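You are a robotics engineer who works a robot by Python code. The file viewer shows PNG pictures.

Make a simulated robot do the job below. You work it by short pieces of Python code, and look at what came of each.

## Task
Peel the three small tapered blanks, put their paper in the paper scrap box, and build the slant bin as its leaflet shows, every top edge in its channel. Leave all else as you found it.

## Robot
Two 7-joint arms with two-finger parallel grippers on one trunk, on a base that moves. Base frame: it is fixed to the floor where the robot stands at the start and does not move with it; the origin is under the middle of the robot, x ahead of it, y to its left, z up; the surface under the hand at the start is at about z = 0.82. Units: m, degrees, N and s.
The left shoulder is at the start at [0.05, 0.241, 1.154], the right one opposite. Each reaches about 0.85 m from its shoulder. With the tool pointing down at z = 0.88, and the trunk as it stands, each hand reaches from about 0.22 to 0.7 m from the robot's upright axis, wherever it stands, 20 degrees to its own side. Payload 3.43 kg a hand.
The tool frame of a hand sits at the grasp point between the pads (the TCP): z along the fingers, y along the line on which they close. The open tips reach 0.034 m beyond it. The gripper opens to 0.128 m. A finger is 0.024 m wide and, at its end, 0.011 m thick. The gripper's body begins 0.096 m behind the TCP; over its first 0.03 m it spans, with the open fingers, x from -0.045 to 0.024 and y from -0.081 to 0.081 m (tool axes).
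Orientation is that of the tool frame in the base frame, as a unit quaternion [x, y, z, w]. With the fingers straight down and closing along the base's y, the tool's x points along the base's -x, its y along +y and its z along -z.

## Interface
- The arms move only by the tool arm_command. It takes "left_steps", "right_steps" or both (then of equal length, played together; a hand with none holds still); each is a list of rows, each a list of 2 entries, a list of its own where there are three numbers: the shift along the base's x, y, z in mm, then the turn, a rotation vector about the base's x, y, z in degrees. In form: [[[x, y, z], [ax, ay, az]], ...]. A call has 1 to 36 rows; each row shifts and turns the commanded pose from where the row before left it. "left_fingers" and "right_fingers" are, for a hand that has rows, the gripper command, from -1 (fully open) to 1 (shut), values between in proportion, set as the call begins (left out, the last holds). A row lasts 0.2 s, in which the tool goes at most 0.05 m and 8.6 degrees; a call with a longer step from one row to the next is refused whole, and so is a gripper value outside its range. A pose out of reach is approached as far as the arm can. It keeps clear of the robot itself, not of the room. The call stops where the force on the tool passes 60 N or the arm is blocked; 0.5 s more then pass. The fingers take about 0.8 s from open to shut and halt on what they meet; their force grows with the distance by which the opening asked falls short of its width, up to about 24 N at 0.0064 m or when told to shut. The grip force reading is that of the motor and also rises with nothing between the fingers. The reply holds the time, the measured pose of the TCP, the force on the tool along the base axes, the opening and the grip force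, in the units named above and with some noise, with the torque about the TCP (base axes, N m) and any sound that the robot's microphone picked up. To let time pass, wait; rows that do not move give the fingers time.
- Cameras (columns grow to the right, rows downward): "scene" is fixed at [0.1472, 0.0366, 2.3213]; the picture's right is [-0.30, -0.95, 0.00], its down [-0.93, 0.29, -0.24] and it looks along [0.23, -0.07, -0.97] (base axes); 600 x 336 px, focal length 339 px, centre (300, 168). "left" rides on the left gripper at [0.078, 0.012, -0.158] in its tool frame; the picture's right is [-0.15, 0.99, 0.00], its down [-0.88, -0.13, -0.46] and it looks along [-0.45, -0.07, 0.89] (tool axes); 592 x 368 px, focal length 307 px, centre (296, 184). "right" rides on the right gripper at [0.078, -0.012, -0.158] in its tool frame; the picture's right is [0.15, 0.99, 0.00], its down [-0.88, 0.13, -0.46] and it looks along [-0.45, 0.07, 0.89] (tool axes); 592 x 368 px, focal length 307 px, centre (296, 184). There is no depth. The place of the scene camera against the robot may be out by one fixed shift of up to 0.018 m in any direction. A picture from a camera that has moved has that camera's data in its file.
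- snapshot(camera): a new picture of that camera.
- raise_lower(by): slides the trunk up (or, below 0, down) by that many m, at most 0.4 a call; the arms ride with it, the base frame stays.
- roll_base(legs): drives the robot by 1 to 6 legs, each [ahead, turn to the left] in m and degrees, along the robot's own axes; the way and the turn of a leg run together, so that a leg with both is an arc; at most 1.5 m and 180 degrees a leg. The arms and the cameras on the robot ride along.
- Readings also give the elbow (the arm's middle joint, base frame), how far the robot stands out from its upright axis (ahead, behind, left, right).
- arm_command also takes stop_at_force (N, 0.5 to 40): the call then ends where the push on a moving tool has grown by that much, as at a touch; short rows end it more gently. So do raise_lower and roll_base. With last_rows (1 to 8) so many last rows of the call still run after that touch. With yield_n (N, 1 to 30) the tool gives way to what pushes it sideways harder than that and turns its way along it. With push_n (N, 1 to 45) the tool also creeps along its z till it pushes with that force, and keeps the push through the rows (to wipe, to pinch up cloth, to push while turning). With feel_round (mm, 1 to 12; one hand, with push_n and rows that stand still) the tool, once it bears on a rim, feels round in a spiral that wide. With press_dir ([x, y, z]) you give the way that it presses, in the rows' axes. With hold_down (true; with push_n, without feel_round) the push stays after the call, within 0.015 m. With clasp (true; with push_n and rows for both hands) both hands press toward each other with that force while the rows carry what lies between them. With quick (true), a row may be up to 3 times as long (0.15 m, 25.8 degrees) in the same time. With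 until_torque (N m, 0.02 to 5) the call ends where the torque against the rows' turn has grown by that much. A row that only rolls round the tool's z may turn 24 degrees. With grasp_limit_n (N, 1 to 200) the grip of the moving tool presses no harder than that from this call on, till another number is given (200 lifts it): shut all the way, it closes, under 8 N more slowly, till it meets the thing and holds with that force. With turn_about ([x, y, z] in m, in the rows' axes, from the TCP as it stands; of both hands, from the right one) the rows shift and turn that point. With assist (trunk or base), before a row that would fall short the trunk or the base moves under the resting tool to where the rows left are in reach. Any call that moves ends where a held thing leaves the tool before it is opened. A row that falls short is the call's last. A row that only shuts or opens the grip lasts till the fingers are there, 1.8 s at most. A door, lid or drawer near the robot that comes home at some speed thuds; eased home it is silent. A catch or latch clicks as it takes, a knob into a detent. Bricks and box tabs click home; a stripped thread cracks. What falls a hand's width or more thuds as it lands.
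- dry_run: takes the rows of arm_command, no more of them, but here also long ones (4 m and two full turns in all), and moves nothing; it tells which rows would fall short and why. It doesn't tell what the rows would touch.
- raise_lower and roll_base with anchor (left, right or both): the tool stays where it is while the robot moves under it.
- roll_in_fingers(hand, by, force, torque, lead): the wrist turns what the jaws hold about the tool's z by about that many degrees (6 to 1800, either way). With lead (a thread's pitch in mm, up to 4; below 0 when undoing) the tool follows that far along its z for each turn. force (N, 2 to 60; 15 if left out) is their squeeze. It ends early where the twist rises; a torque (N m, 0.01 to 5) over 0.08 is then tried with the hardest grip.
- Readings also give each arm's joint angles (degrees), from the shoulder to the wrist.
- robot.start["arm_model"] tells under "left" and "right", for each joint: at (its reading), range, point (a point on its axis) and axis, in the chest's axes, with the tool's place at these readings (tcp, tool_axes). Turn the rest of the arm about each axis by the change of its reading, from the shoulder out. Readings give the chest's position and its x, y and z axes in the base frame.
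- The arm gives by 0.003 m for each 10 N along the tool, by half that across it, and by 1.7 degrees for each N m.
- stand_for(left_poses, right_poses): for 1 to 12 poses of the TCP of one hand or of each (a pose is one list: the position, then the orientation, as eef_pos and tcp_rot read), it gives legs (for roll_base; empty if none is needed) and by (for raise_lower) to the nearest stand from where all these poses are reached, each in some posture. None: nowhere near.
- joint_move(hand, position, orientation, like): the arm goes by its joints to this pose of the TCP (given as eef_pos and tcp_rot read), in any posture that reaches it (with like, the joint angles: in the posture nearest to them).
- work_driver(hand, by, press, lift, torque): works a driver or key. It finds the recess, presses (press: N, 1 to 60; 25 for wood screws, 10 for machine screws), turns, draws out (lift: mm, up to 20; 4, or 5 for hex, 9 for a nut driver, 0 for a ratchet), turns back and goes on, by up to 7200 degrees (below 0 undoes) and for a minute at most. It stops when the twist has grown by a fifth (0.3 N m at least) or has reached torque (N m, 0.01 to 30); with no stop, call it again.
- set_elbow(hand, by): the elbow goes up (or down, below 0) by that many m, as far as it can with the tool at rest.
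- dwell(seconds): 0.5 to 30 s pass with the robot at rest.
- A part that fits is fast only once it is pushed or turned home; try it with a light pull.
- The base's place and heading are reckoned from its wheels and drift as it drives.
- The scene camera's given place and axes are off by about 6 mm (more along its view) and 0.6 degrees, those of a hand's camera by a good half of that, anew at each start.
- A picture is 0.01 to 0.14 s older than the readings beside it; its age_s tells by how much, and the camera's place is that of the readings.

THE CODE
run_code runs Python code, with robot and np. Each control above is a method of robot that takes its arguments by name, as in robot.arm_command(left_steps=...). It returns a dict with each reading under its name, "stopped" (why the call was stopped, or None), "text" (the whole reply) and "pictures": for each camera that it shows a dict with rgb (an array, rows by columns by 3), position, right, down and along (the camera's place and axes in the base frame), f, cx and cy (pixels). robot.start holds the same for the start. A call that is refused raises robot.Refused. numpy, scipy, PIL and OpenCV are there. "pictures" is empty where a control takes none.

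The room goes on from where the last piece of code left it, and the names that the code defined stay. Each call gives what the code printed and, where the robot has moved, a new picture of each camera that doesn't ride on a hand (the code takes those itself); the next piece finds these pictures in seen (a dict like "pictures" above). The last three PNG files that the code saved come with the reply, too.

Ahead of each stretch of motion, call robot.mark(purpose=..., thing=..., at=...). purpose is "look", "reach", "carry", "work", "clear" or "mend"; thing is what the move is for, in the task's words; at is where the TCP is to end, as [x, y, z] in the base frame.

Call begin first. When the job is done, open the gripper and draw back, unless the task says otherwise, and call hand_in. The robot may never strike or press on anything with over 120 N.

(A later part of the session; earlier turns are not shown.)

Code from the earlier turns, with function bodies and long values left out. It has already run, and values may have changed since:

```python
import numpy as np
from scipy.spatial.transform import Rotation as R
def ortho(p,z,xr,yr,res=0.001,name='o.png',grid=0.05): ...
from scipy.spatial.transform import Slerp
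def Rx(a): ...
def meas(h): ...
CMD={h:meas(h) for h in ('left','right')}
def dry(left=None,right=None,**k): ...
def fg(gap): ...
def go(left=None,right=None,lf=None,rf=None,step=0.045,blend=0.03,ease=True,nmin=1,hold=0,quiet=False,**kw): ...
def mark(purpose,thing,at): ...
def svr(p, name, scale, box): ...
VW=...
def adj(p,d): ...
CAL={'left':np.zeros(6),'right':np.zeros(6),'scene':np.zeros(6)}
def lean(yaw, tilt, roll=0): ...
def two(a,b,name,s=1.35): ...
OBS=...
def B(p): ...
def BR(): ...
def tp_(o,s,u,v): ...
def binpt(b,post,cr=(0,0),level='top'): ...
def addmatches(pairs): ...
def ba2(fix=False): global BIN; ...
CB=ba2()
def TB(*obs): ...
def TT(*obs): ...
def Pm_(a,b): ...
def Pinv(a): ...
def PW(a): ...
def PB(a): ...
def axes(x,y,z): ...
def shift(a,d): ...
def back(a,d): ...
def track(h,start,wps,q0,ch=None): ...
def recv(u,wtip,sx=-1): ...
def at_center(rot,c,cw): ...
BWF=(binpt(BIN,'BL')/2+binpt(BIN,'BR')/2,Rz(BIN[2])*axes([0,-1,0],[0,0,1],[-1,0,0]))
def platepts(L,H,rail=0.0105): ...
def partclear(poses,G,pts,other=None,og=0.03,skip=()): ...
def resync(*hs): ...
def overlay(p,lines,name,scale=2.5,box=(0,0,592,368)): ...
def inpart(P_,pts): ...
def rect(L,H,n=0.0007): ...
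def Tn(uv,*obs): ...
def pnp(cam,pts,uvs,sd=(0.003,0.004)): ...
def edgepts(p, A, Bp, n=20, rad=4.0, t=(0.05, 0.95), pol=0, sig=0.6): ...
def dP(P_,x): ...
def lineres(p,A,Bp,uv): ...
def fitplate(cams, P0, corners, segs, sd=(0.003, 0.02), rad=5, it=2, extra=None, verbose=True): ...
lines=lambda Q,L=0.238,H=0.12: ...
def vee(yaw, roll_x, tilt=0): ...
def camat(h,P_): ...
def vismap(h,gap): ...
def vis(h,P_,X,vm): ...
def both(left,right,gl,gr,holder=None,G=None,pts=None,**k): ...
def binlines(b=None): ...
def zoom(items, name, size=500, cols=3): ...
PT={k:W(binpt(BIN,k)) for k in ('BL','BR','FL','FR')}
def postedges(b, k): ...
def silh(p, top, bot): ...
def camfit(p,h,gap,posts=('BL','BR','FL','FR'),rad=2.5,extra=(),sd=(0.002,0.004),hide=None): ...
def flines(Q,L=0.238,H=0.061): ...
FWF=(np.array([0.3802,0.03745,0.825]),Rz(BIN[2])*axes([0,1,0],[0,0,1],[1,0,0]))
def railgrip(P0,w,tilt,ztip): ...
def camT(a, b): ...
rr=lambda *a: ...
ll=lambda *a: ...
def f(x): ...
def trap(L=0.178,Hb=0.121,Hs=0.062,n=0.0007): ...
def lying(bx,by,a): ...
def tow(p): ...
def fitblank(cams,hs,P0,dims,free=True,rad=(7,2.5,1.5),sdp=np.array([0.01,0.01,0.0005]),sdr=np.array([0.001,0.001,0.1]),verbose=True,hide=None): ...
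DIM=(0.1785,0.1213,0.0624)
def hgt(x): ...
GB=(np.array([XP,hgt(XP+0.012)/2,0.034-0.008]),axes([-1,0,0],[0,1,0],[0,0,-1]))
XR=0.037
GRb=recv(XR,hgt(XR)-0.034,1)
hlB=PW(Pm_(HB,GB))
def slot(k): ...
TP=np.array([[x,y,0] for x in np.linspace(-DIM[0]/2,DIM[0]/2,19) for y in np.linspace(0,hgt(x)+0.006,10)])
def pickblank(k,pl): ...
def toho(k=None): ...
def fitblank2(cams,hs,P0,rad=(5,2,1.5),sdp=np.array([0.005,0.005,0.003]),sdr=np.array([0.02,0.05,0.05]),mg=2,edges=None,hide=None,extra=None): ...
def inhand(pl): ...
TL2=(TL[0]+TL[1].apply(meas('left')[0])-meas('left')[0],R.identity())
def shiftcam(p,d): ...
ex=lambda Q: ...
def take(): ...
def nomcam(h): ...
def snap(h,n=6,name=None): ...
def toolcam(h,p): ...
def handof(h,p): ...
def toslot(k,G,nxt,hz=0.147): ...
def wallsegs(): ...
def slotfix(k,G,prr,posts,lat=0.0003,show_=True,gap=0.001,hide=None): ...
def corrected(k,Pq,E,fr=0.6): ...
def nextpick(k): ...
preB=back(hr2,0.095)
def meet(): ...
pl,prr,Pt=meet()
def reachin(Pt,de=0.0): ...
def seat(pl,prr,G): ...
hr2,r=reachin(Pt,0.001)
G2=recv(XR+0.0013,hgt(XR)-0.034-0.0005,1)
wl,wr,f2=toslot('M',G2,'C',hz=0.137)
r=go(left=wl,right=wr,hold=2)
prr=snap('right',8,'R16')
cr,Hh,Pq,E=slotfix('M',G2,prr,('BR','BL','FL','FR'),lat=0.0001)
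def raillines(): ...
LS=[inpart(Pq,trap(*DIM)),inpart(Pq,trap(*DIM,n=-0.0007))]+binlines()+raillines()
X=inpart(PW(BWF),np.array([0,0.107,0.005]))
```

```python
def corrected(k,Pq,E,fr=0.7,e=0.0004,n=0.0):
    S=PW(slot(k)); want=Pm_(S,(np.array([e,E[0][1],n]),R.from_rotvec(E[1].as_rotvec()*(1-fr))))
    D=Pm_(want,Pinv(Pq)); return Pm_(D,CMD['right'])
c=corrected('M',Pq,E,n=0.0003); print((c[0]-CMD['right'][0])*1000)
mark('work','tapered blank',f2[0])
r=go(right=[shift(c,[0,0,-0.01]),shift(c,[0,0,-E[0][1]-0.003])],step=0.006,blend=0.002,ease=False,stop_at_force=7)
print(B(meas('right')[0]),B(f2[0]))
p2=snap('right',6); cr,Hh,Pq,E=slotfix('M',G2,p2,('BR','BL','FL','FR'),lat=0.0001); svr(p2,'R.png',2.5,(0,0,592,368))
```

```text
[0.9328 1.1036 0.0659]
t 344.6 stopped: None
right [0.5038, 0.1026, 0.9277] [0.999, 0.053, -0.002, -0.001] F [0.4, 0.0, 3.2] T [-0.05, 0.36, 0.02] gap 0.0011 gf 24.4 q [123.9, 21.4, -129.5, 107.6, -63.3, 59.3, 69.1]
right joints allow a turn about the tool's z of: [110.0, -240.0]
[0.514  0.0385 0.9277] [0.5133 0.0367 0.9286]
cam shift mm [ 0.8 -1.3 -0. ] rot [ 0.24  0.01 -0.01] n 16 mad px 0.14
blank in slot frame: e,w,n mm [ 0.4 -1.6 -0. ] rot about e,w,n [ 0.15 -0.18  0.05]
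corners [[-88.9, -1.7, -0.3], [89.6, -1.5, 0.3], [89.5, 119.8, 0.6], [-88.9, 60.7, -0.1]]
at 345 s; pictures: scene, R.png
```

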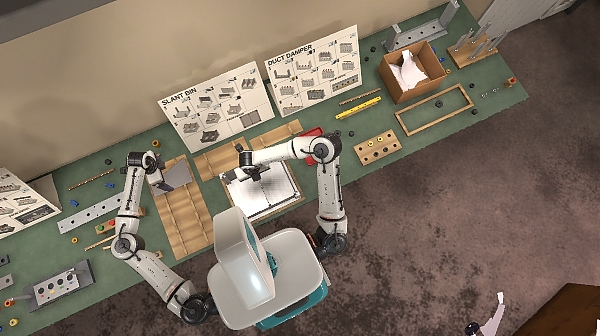

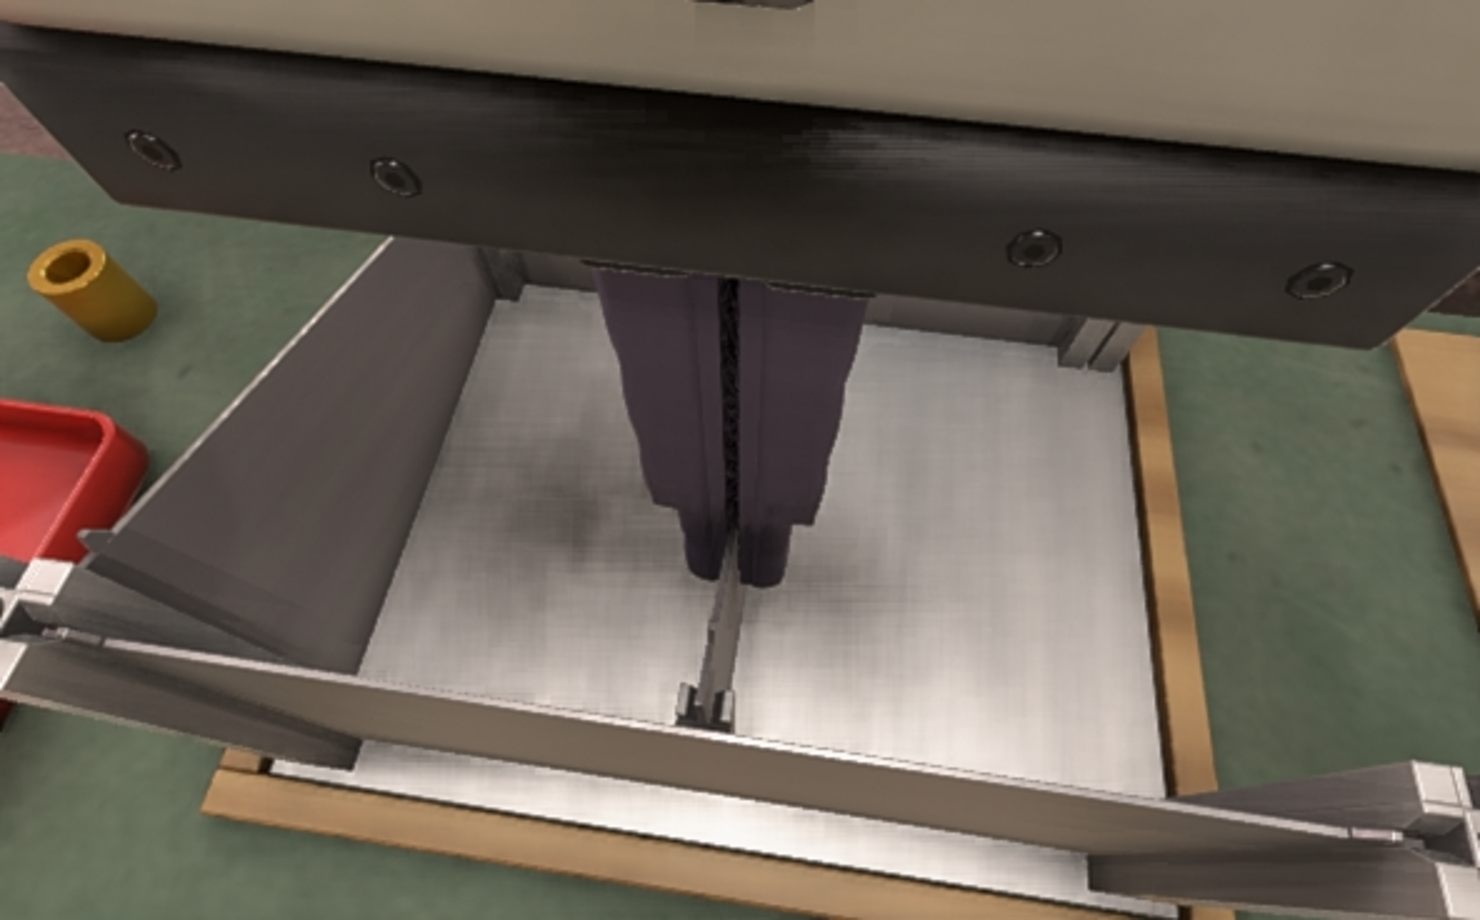

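```python
OBS['sideM']=((0.385,0.035,0.82),(0.565,0.039,0.952))
r=nextpick('C')
pl=snap('left',4); prr=snap('right',4,'R17'); two(pl,prr,'L.png')
```

```text
left cmd-meas mm [-0.3 -2.3 -2.4] deg [-0.1   0.16 -0.01]
d [-0.7 -1.8  3.6] [ 0.03 -0.71  0.02] dims [0.1785 0.1213 0.0624] [(0, 18, -0.1), (1, 15, 0.1), (2, 18, -0.1), (3, 18, 0.1)]
[0.6433 0.3926 0.8365] -1.8289412448062734
t 347.4 stopped: None
left [0.64, 0.4705, 0.8614] [0.678, 0.735, -0.002, 0.0] F [0.3, -0.5, 0.6] T [0.0, 0.0, 0.02] gap 0.1141 gf 0.0 q [85.4, 28.3, -93.3, 57.1, 89.7, -83.3, -64.1]
right [0.5037, 0.1027, 0.9278] [0.999, 0.053, -0.002, 0.0] F [0.2, 0.5, -0.3] T [0.01, -0.02, 0.02] gap 0.0303 gf 0.0 q [123.9, 21.4, -129.5, 107.5, -63.2, 59.4, 69.0]
left joints allow a turn about the tool's z of: [100.0, -230.0]
right joints allow a turn about the tool's z of: [110.0, -240.0]
[0.6907 0.3888 0.8614] [0.6913 0.3905 0.8615]
t 348.7 stopped: None
left [0.6403, 0.471, 0.8598] [0.678, 0.735, -0.002, 0.001] F [0.1, -0.6, 0.6] T [-0.02, -0.1, -0.01] gap 0.0962 gf 24.0 q [85.4, 28.5, -93.3, 57.6, 89.6, -83.2, -63.9]
right [0.5053, 0.1023, 1.002] [0.999, 0.053, 0.003, 0.0] F [-0.4, -0.2, -0.3] T [0.02, -0.01, 0.02] gap 0.0303 gf 0.1 q [130.6, 23.9, -124.0, 105.8, -56.6, 68.9, 65.9]
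left joints allow a turn about the tool's z of: [100.0, -230.0]
right joints allow a turn about the tool's z of: [120.0, -250.0]
at 349 s; pictures: scene, L.png
```

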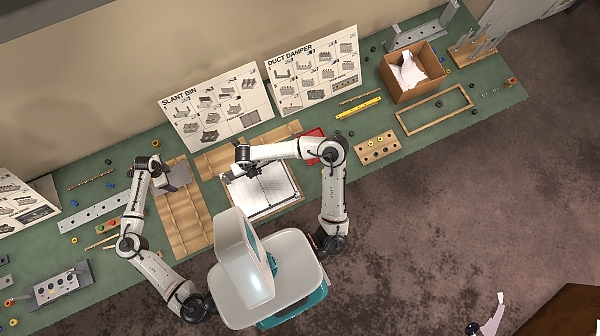

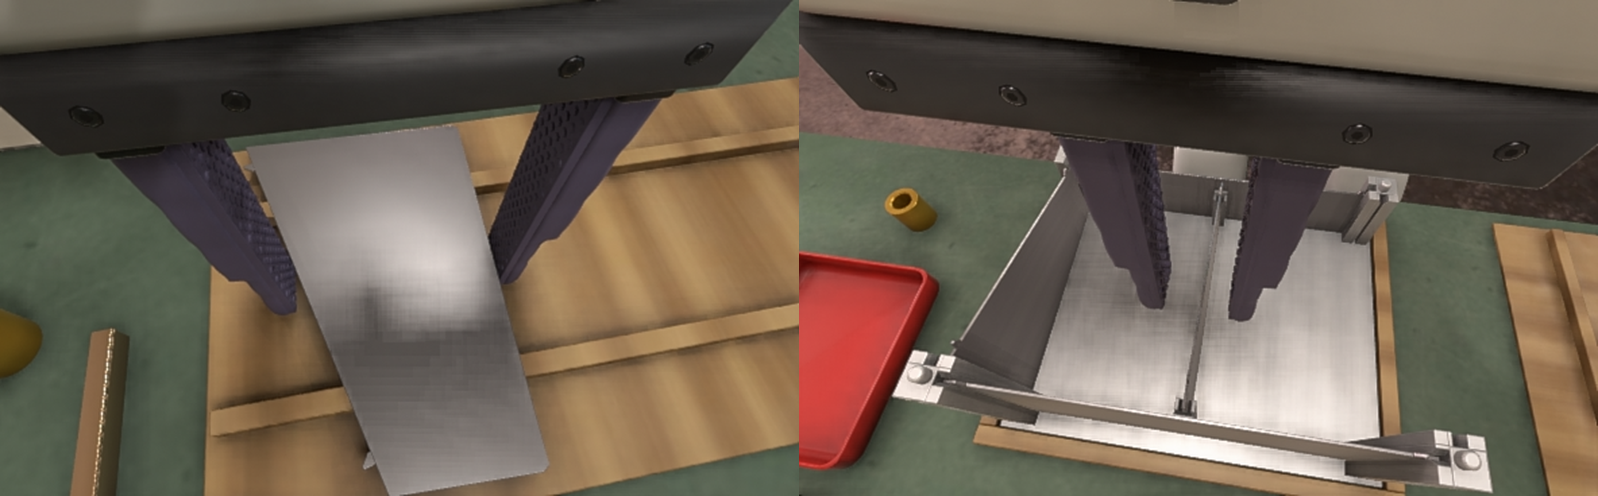

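```python
pch=snap('left',8,'L22')
pl,prr,Pt=meet()
```

```text
26 hands [0.248, 0.248, 0.248, 0.24, 0.236, 0.234, 0.233, 0.233, 0.234, 0.226, 0.218, 0.212, 0.204, 0.19, 0.176, 0.161, 0.147, 0.134, 0.121, 0.108, 0.095, 0.084, 0.073, 0.064, 0.059, 0.056]
part-other ['-', '-', '-', '-', '-', '-', '-', '-', '-', '-', '-', '-', '-', '-', '-', '-', '-', '-', '-', '-', '-', '-', '-', '-', '-', '-'] part {'bench': 0.028}
left {'bench': 0.02} right {'sideM': 0.024}
t 354.3 stopped: None
left [0.4719, 0.2623, 1.0621] [0.922, 0.049, 0.022, 0.384] F [-0.1, -0.3, -2.5] T [0.03, 0.01, 0.0] gap 0.0962 gf 23.7 q [82.9, 51.0, -67.5, 113.6, 114.8, -67.5, -120.5]
right [0.4462, 0.1335, 1.1526] [-0.053, 0.926, 0.374, -0.012] F [0.0, -0.9, 0.8] T [-0.02, 0.01, 0.0] gap 0.0303 gf 0.1 q [109.5, 55.1, -79.3, 118.1, -51.9, 66.1, -112.1]
left joints allow a turn about the tool's z of: [50.0, -330.0]
right joints allow a turn about the tool's z of: [320.0, -70.0]
d [-2.7  0.2  1.7] [-0.14  0.41 -0.66] [(0, 22, 0.0), (1, 22, 0.0), (2, 21, -0.0), (3, 16, 0.0)]
at 354 s; pictures: scene, T.png
```

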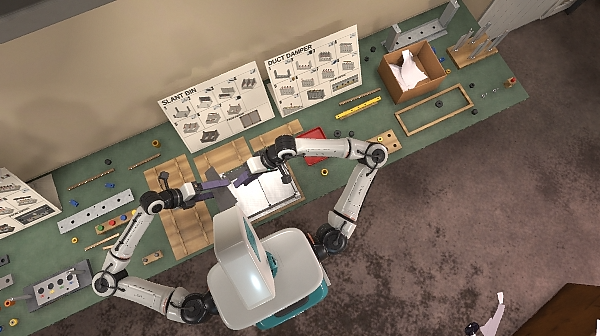

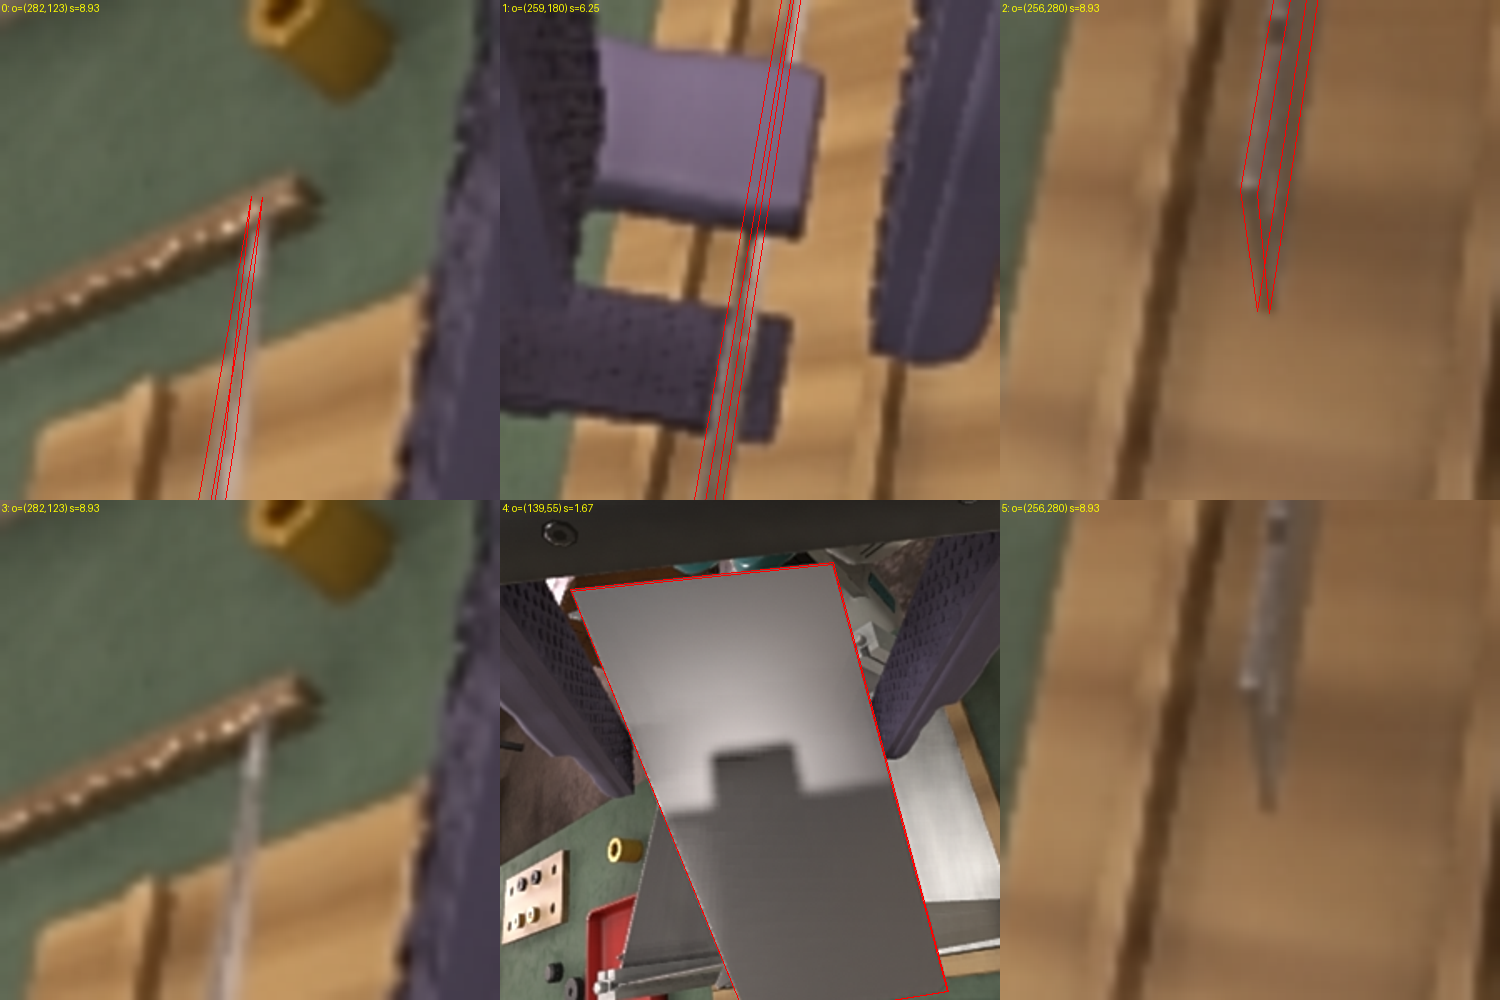

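```python
hr2,r=reachin(Pt,0.0015)
if not r['stopped'] and np.linalg.norm(r['right_contact_force'])<3:
    pl,prr=take(); seat(pl,prr,GRb)
svr(pch,'C.png',8,(20,225,140,368))
```

```text
t 356.5 stopped: None
right [0.4408, 0.2002, 1.0824] [-0.051, 0.924, 0.379, -0.015] F [-0.3, 0.7, 0.1] T [0.0, 0.0, -0.03] gap 0.0303 gf 0.0 q [103.6, 45.7, -87.5, 121.4, -65.6, 51.9, -104.9]
right joints allow a turn about the tool's z of: [340.0, -70.0]
t 358.1 stopped: None
right [0.4404, 0.2011, 1.0831] [-0.05, 0.923, 0.381, -0.013] F [0.3, 0.1, 2.1] T [0.05, -0.02, -0.05] gap 0.0011 gf 23.8 q [103.5, 45.9, -87.4, 121.8, -65.9, 51.5, -104.8]
right joints allow a turn about the tool's z of: [340.0, -70.0]
t 358.1 stopped: None
left [0.4708, 0.2623, 1.0611] [0.922, 0.049, 0.022, 0.384] F [-0.1, -0.1, -4.1] T [0.09, -0.04, 0.01] gap 0.096 gf 23.5 q [82.2, 51.3, -68.0, 114.0, 114.2, -66.8, -120.8]
right joints allow a turn about the tool's z of: [340.0, -70.0]
t 359.7 stopped: None
left [0.4687, 0.2938, 1.0937] [0.922, 0.05, 0.022, 0.384] F [0.0, 0.0, 0.4] T [-0.01, 0.01, -0.01] gap 0.1142 gf 0.0 q [85.8, 54.5, -64.2, 111.4, 120.5, -73.3, -122.8]
left joints allow a turn about the tool's z of: [50.0, -330.0]
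t 359.7 stopped: None
right [0.4404, 0.2002, 1.081] [-0.05, 0.924, 0.379, -0.015] F [0.1, -0.7, 0.6] T [-0.08, 0.06, 0.01] gap 0.0011 gf 24.1 q [104.6, 45.6, -86.9, 121.0, -64.4, 52.6, -104.8]
left joints allow a turn about the tool's z of: [50.0, -330.0]
d [-1.1  2.   0.9] [0.39 0.61 0.01] [(0, 22, -0.1), (1, 22, 0.0), (2, 18, -0.0), (3, 22, 0.0)]
at 360 s; pictures: scene, R.png, L.png, C.png
```

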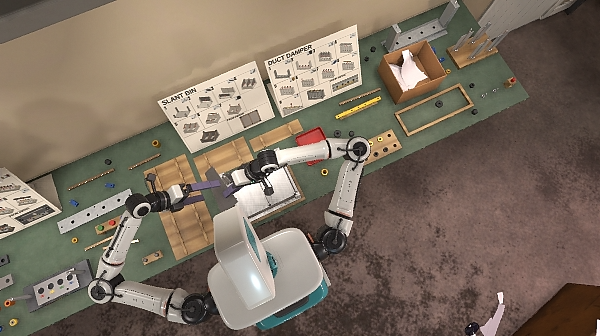

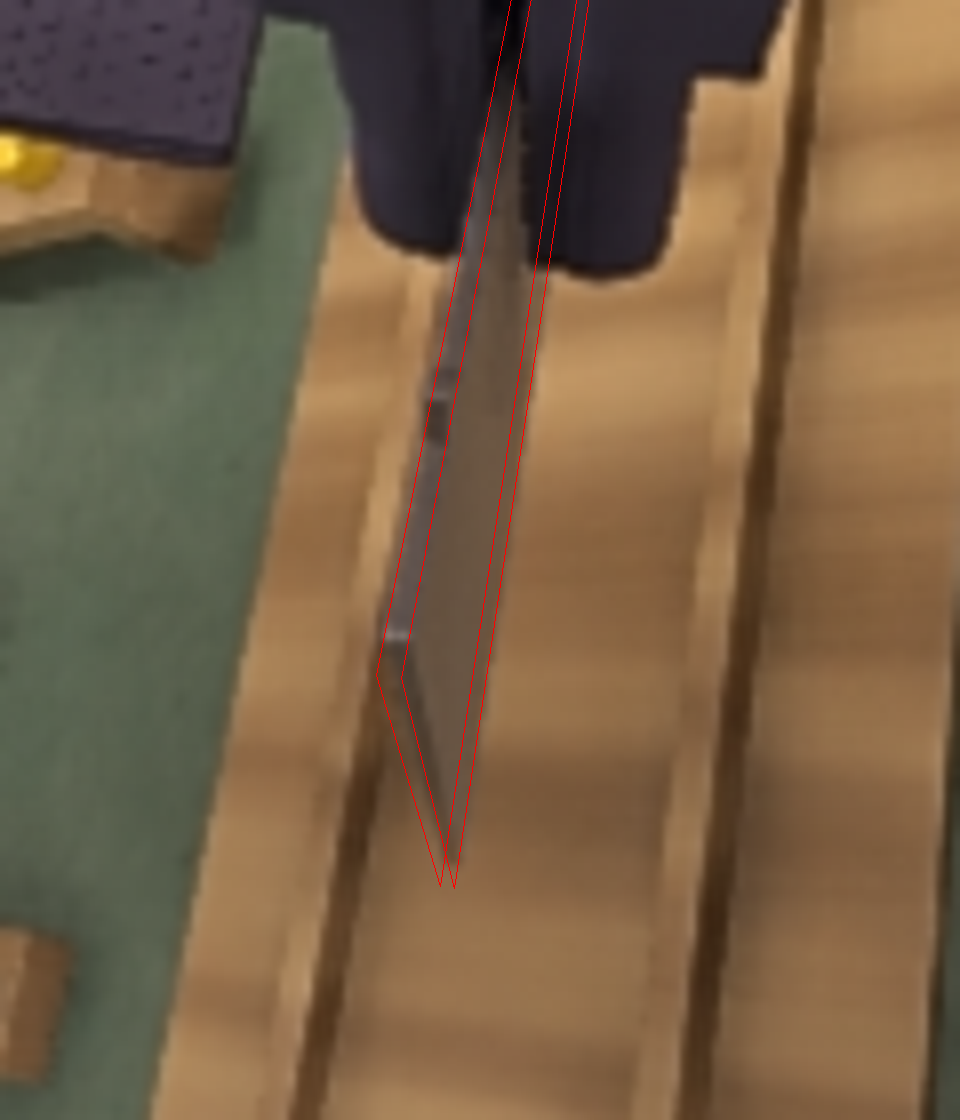

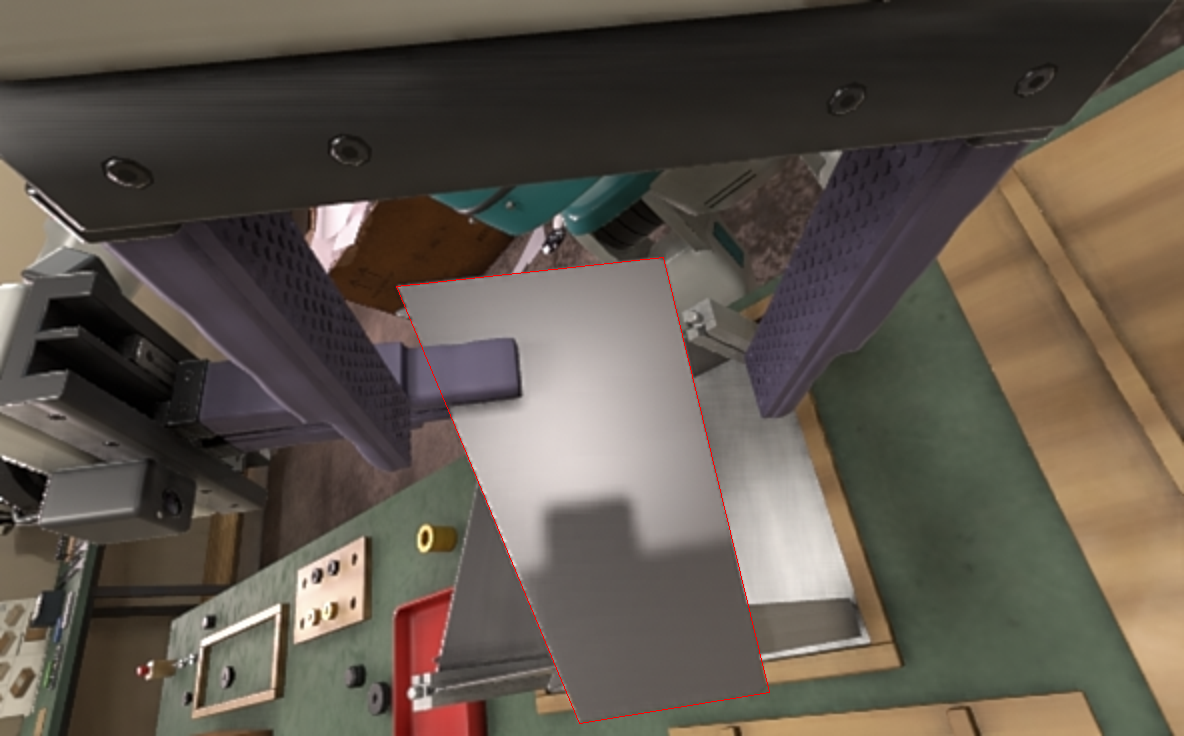

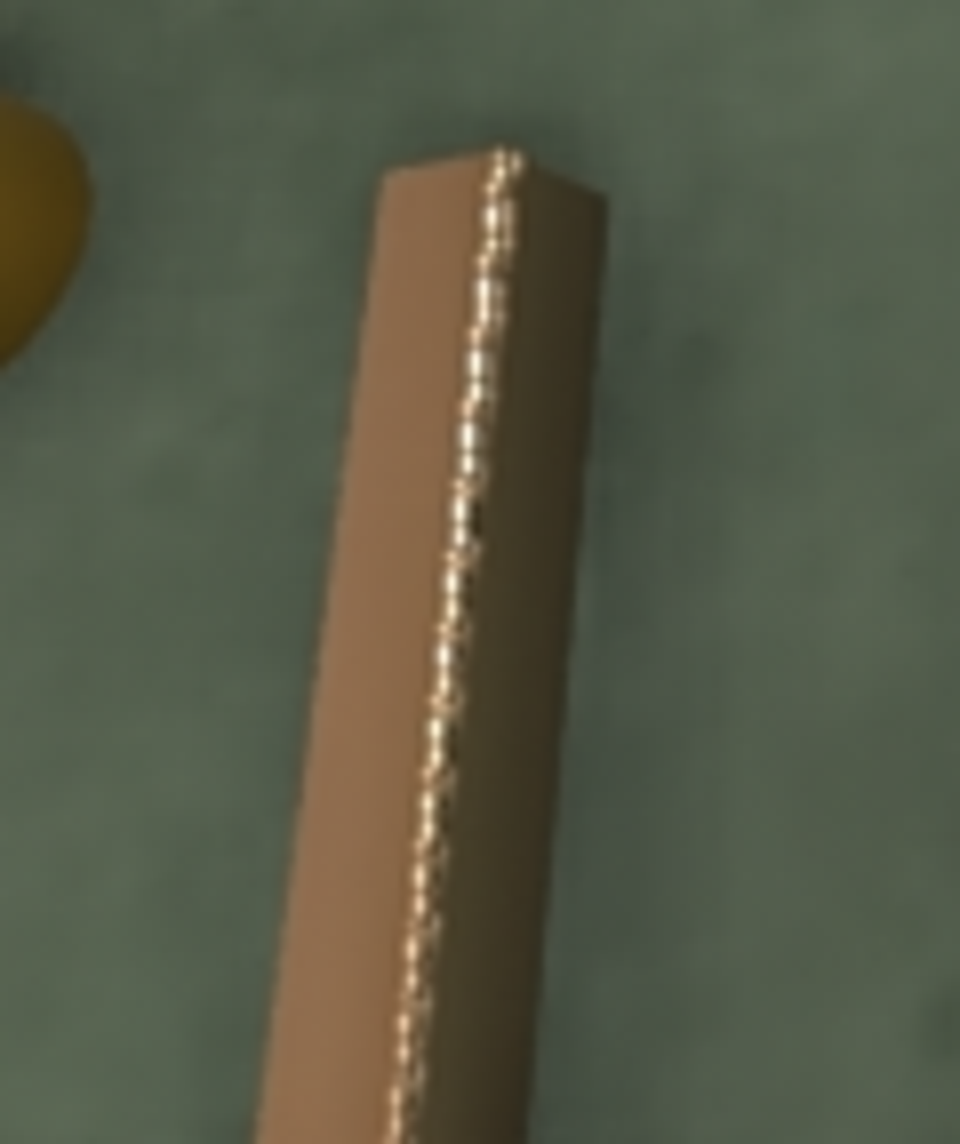

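```python
G3=recv(XR+0.0023,hgt(XR)-0.034-0.0014,1)
p14=camfit(adj(VW['R14'][1],CAL['right']),'right',0.03,posts=('BL','FL'),rad=3)
def orthoB(p,z,xr,yr,res=0.001,name='o.png',grid=0.05,inb=False):
    q=p if inb else dict(p,position=B(p['position']),right=BR().inv().apply(p['right']),down=BR().inv().apply(p['down']),along=BR().inv().apply(p['along']))
    return ortho(q,z,xr,yr,res,name,grid)
orthoB(prr,0.826,(0.33,0.96),(0.42,1.05),0.0007,'o1.png')
for k in ('L0','L1','L2','L3','L4','L5'): print(k,CB[k]['position'],CB[k]['along'])
svr(prr,'R.png',6,(160,200,290,330))
```

```text
cam shift mm [ 0.8  0.5 -1.2] rot [-0.05 -0.01  0.03] n 29 mad px 0.1
L0 [0.4249 0.3886 1.1359] [ 0.4325 -0.1344 -0.8915]
L1 [0.554  0.1246 1.1847] [ 0.7812 -0.0742 -0.6198]
L2 [0.6382 0.0632 1.0784] [ 0.8836 -0.3623 -0.2966]
L3 [0.5246 0.2223 1.1574] [ 0.6244 -0.0692 -0.778 ]
L4 [0.3869 0.4918 0.9787] [ 0.8708 -0.1184 -0.4772]
L5 [0.3133 0.5845 1.021 ] [ 0.4503 -0.5058 -0.7358]
at 360 s; pictures: o1.png, R.png
```

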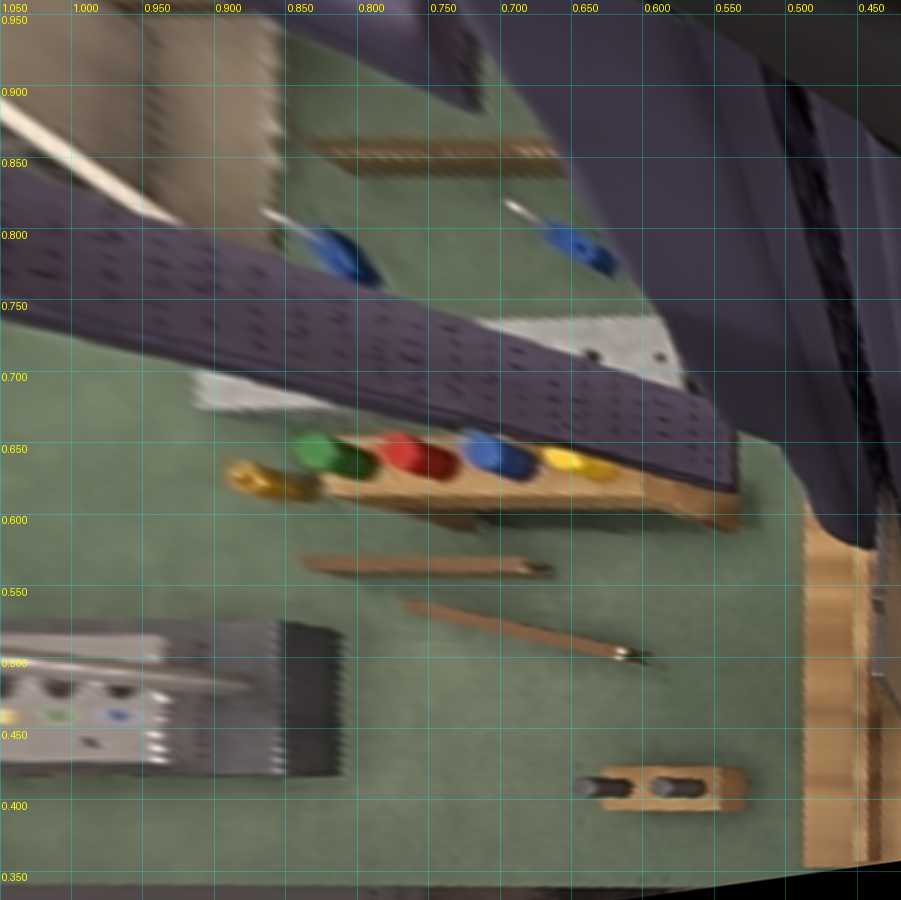

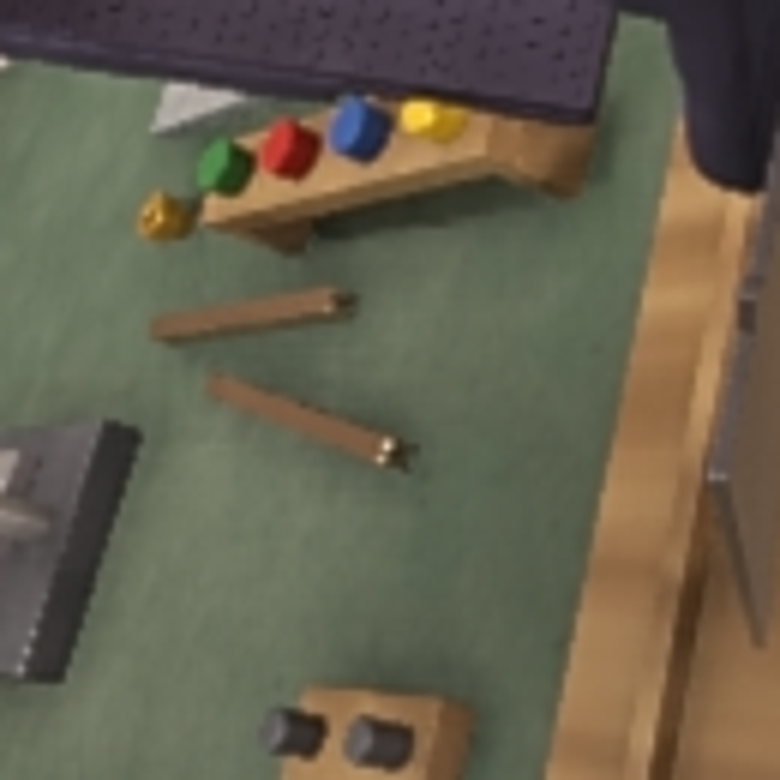

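```python
_,wr,f3=toslot('L',G3,None,hz=0.147)
c=CMD['left']; ov=PW((np.array([0.518,0.683,0.925]),lean(-102.5,0)))
wl=[(0.5*c[0]+0.5*ov[0]+[0,0,0.06],Slerp([0,1],R.concatenate([c[1],ov[1]]))(0.6)),shift(ov,[0,0,0.05]),ov]
wr[0]=(wr[0][0]+BR().apply([0,-0.02,0.01]),wr[0][1])
both(wl,wr,0.114,0.0,'right',G3,TP)
dry(left=wl,right=wr+[f3])
```

```text
26 hands [0.029, 0.039, 0.055, 0.067, 0.081, 0.097, 0.114, 0.134, 0.154, 0.176, 0.198, 0.211, 0.225, 0.24, 0.252, 0.265, 0.281, 0.297, 0.315, 0.335, 0.354, 0.365, 0.377, 0.384, 0.385, 0.386]
part-other ['-', '-', '-', '-', '-', '-', '-', '-', '-', '-', '-', '-', '-', '-', '-', '-', '-', '-', '-', '-', '-', '-', '-', '-', '-', '-'] part {'postBL': 0.011, 'backwall': 0.018, 'sideM': 0.027}
left {'rack': 0.006} right {}
29 every row is in reach
at 360 s; pictures: scene
```

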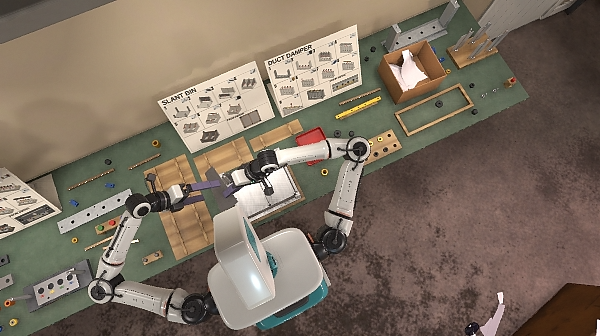

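```python
mark('carry','tapered blank',f3[0])
r=go(left=wl,right=wr,lf=fg(0.028),hold=2)
prr=snap('right',8,'R18'); pl=snap('left',8,'L23')
cr,Hh,Pq,E=slotfix('L',G3,prr,('BR','BL','FR'),lat=0.0001)
LS=[inpart(Pq,trap(*DIM)),inpart(Pq,trap(*DIM,n=-0.0007))]+binlines()
overlay(cr,LS,'R.png'); svr(pl,'L.png',2.5,(0,0,592,368))
zoom([(cr,PT['BL'],30,LS),(cr,PT['BL'],30,None)],'T.png',size=600,cols=2)
```

```text
t 365.4 stopped: None
left [0.4354, 0.7413, 0.9231] [0.744, 0.668, -0.001, 0.001] F [-0.4, -0.5, 0.0] T [-0.01, 0.02, 0.01] gap 0.0278 gf 0.2 q [81.6, 77.9, -78.8, 82.2, 88.0, -92.7, -99.8]
right [0.4897, 0.2251, 1.0736] [0.999, 0.054, 0.003, -0.002] F [0.3, -0.3, -1.9] T [-0.03, -0.08, 0.02] gap 0.0011 gf 24.2 q [137.3, 1.6, -121.4, 85.1, -38.0, 74.0, 63.3]
left joints allow a turn about the tool's z of: [70.0, -270.0]
right joints allow a turn about the tool's z of: [130.0, -250.0]
cam shift mm [ 2.  -0.1  0.8] rot [-0.06  0.01  0.11] n 81 mad px 0.21
blank in slot frame: e,w,n mm [ -0.9 145.3   0.7] rot about e,w,n [ 0.17 -0.18  0.27]
corners [[-90.1, 144.9, 0.4], [88.4, 145.7, 0.9], [87.8, 267.0, 1.3], [-90.4, 207.3, 0.6]]
at 365 s; pictures: scene, R.png, L.png, T.png
```

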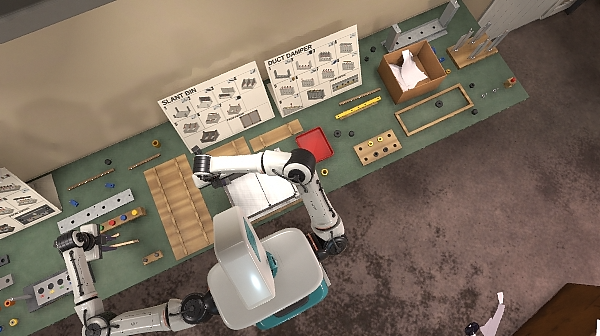

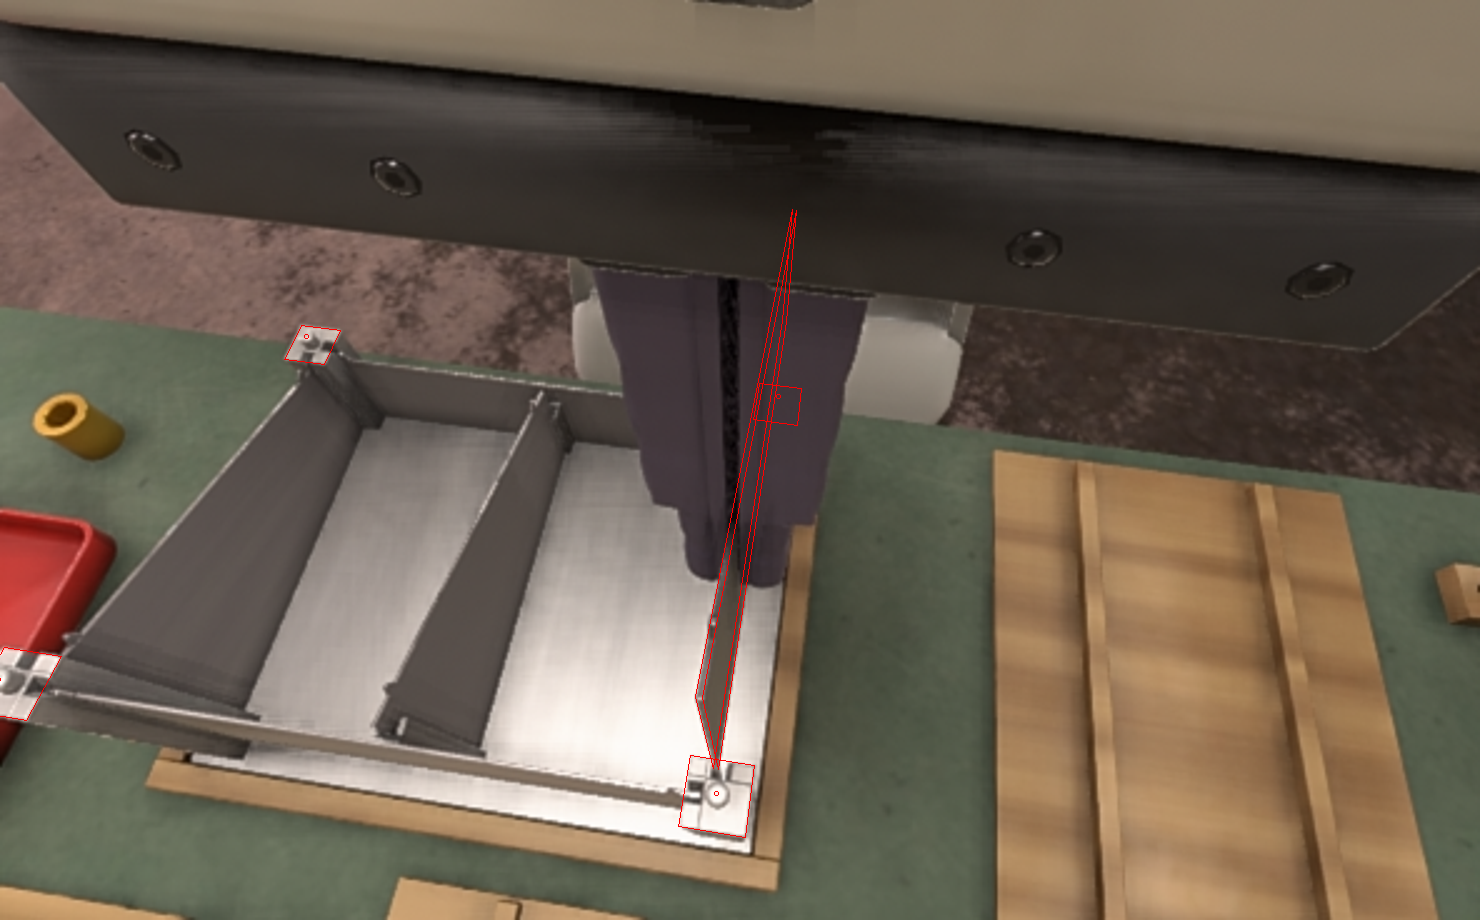

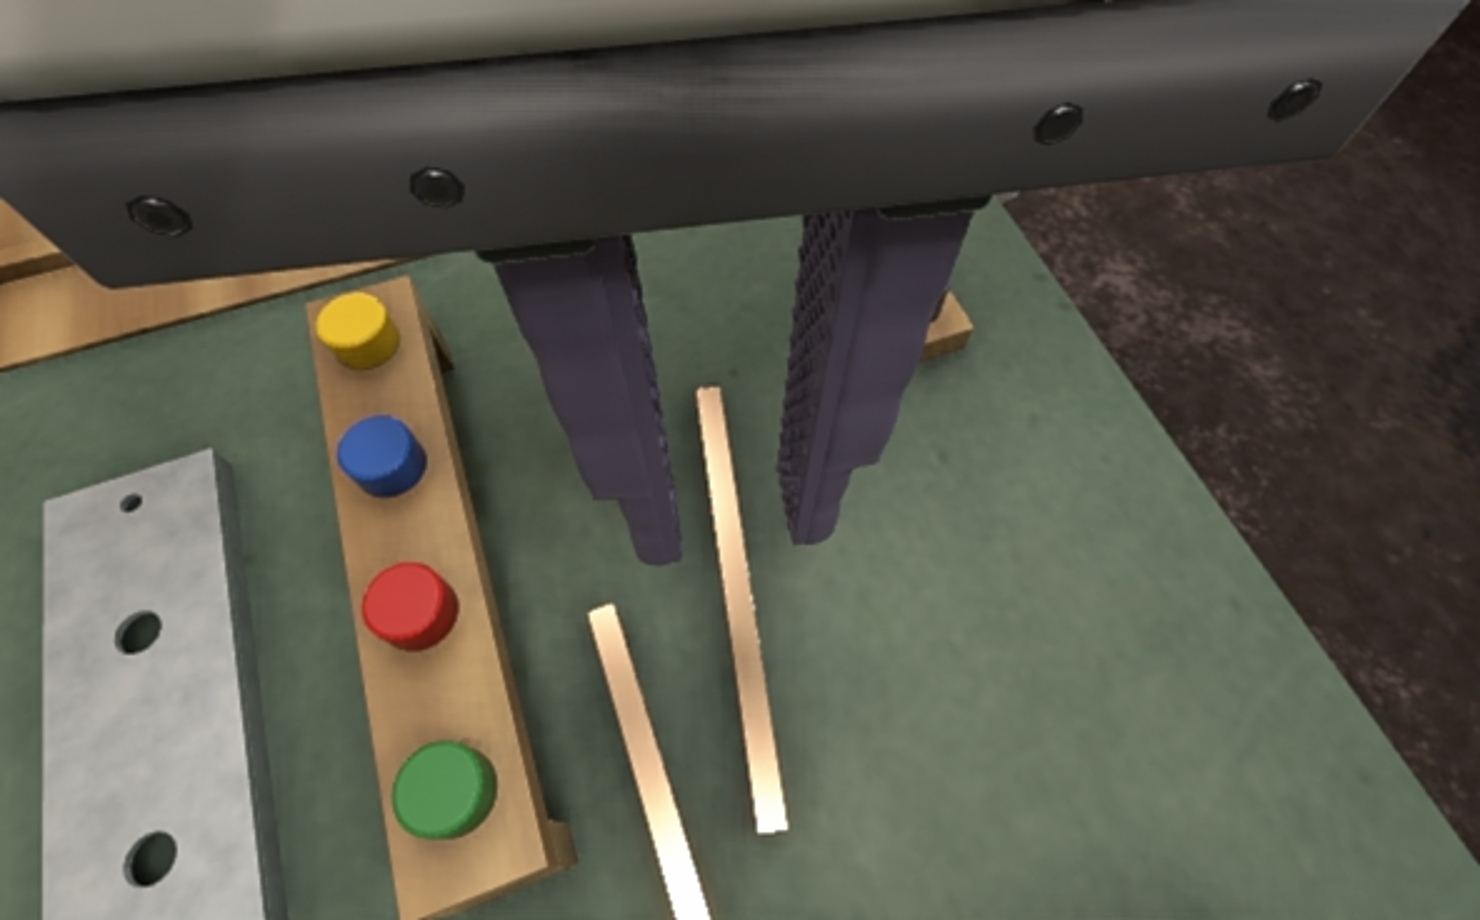

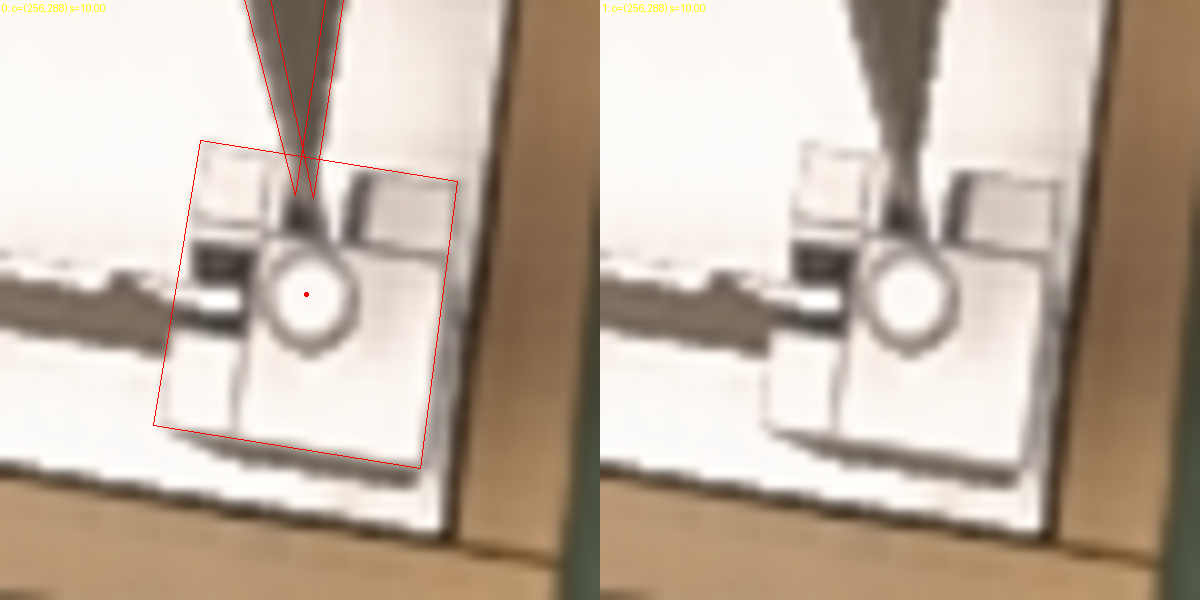

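```python
c=corrected('L',Pq,E,e=0.0005,n=-0.0002); print((c[0]-CMD['right'][0])*1000)
mark('work','tapered blank',f3[0])
r=go(right=[shift(c,[0,0,-0.008]),shift(c,[0,0,-E[0][1]-0.003])],step=0.006,blend=0.002,ease=False,stop_at_force=7)
print(B(meas('right')[0]),B(f3[0]))
p2=snap('right',6); cr,Hh,Pq,E=slotfix('L',G3,p2,('BR','BL','FR'),lat=0.0001); svr(p2,'R.png',2.5,(0,0,592,368))
```

```text
[ 1.5945  1.3496 -0.1333]
t 371.7 stopped: None
right [0.4905, 0.2251, 0.9285] [0.999, 0.054, -0.001, -0.003] F [0.5, 0.5, 3.6] T [-0.11, 0.39, 0.06] gap 0.0011 gf 23.9 q [125.9, -3.4, -130.9, 91.6, -45.7, 54.7, 68.0]
right joints allow a turn about the tool's z of: [70.0, -250.0]
[0.5145 0.1617 0.9285] [0.515  0.1614 0.9277]
cam shift mm [ 0.6 -0.8  2.5] rot [-0.05  0.4   0.15] n 22 mad px 0.11
blank in slot frame: e,w,n mm [-0.1  1.7  0.8] rot about e,w,n [-0.01  0.07 -0.14]
corners [[-89.4, 1.9, 0.9], [89.1, 1.4, 0.7], [89.4, 122.7, 0.6], [-89.2, 64.3, 0.9]]
at 372 s; pictures: scene, R.png
```

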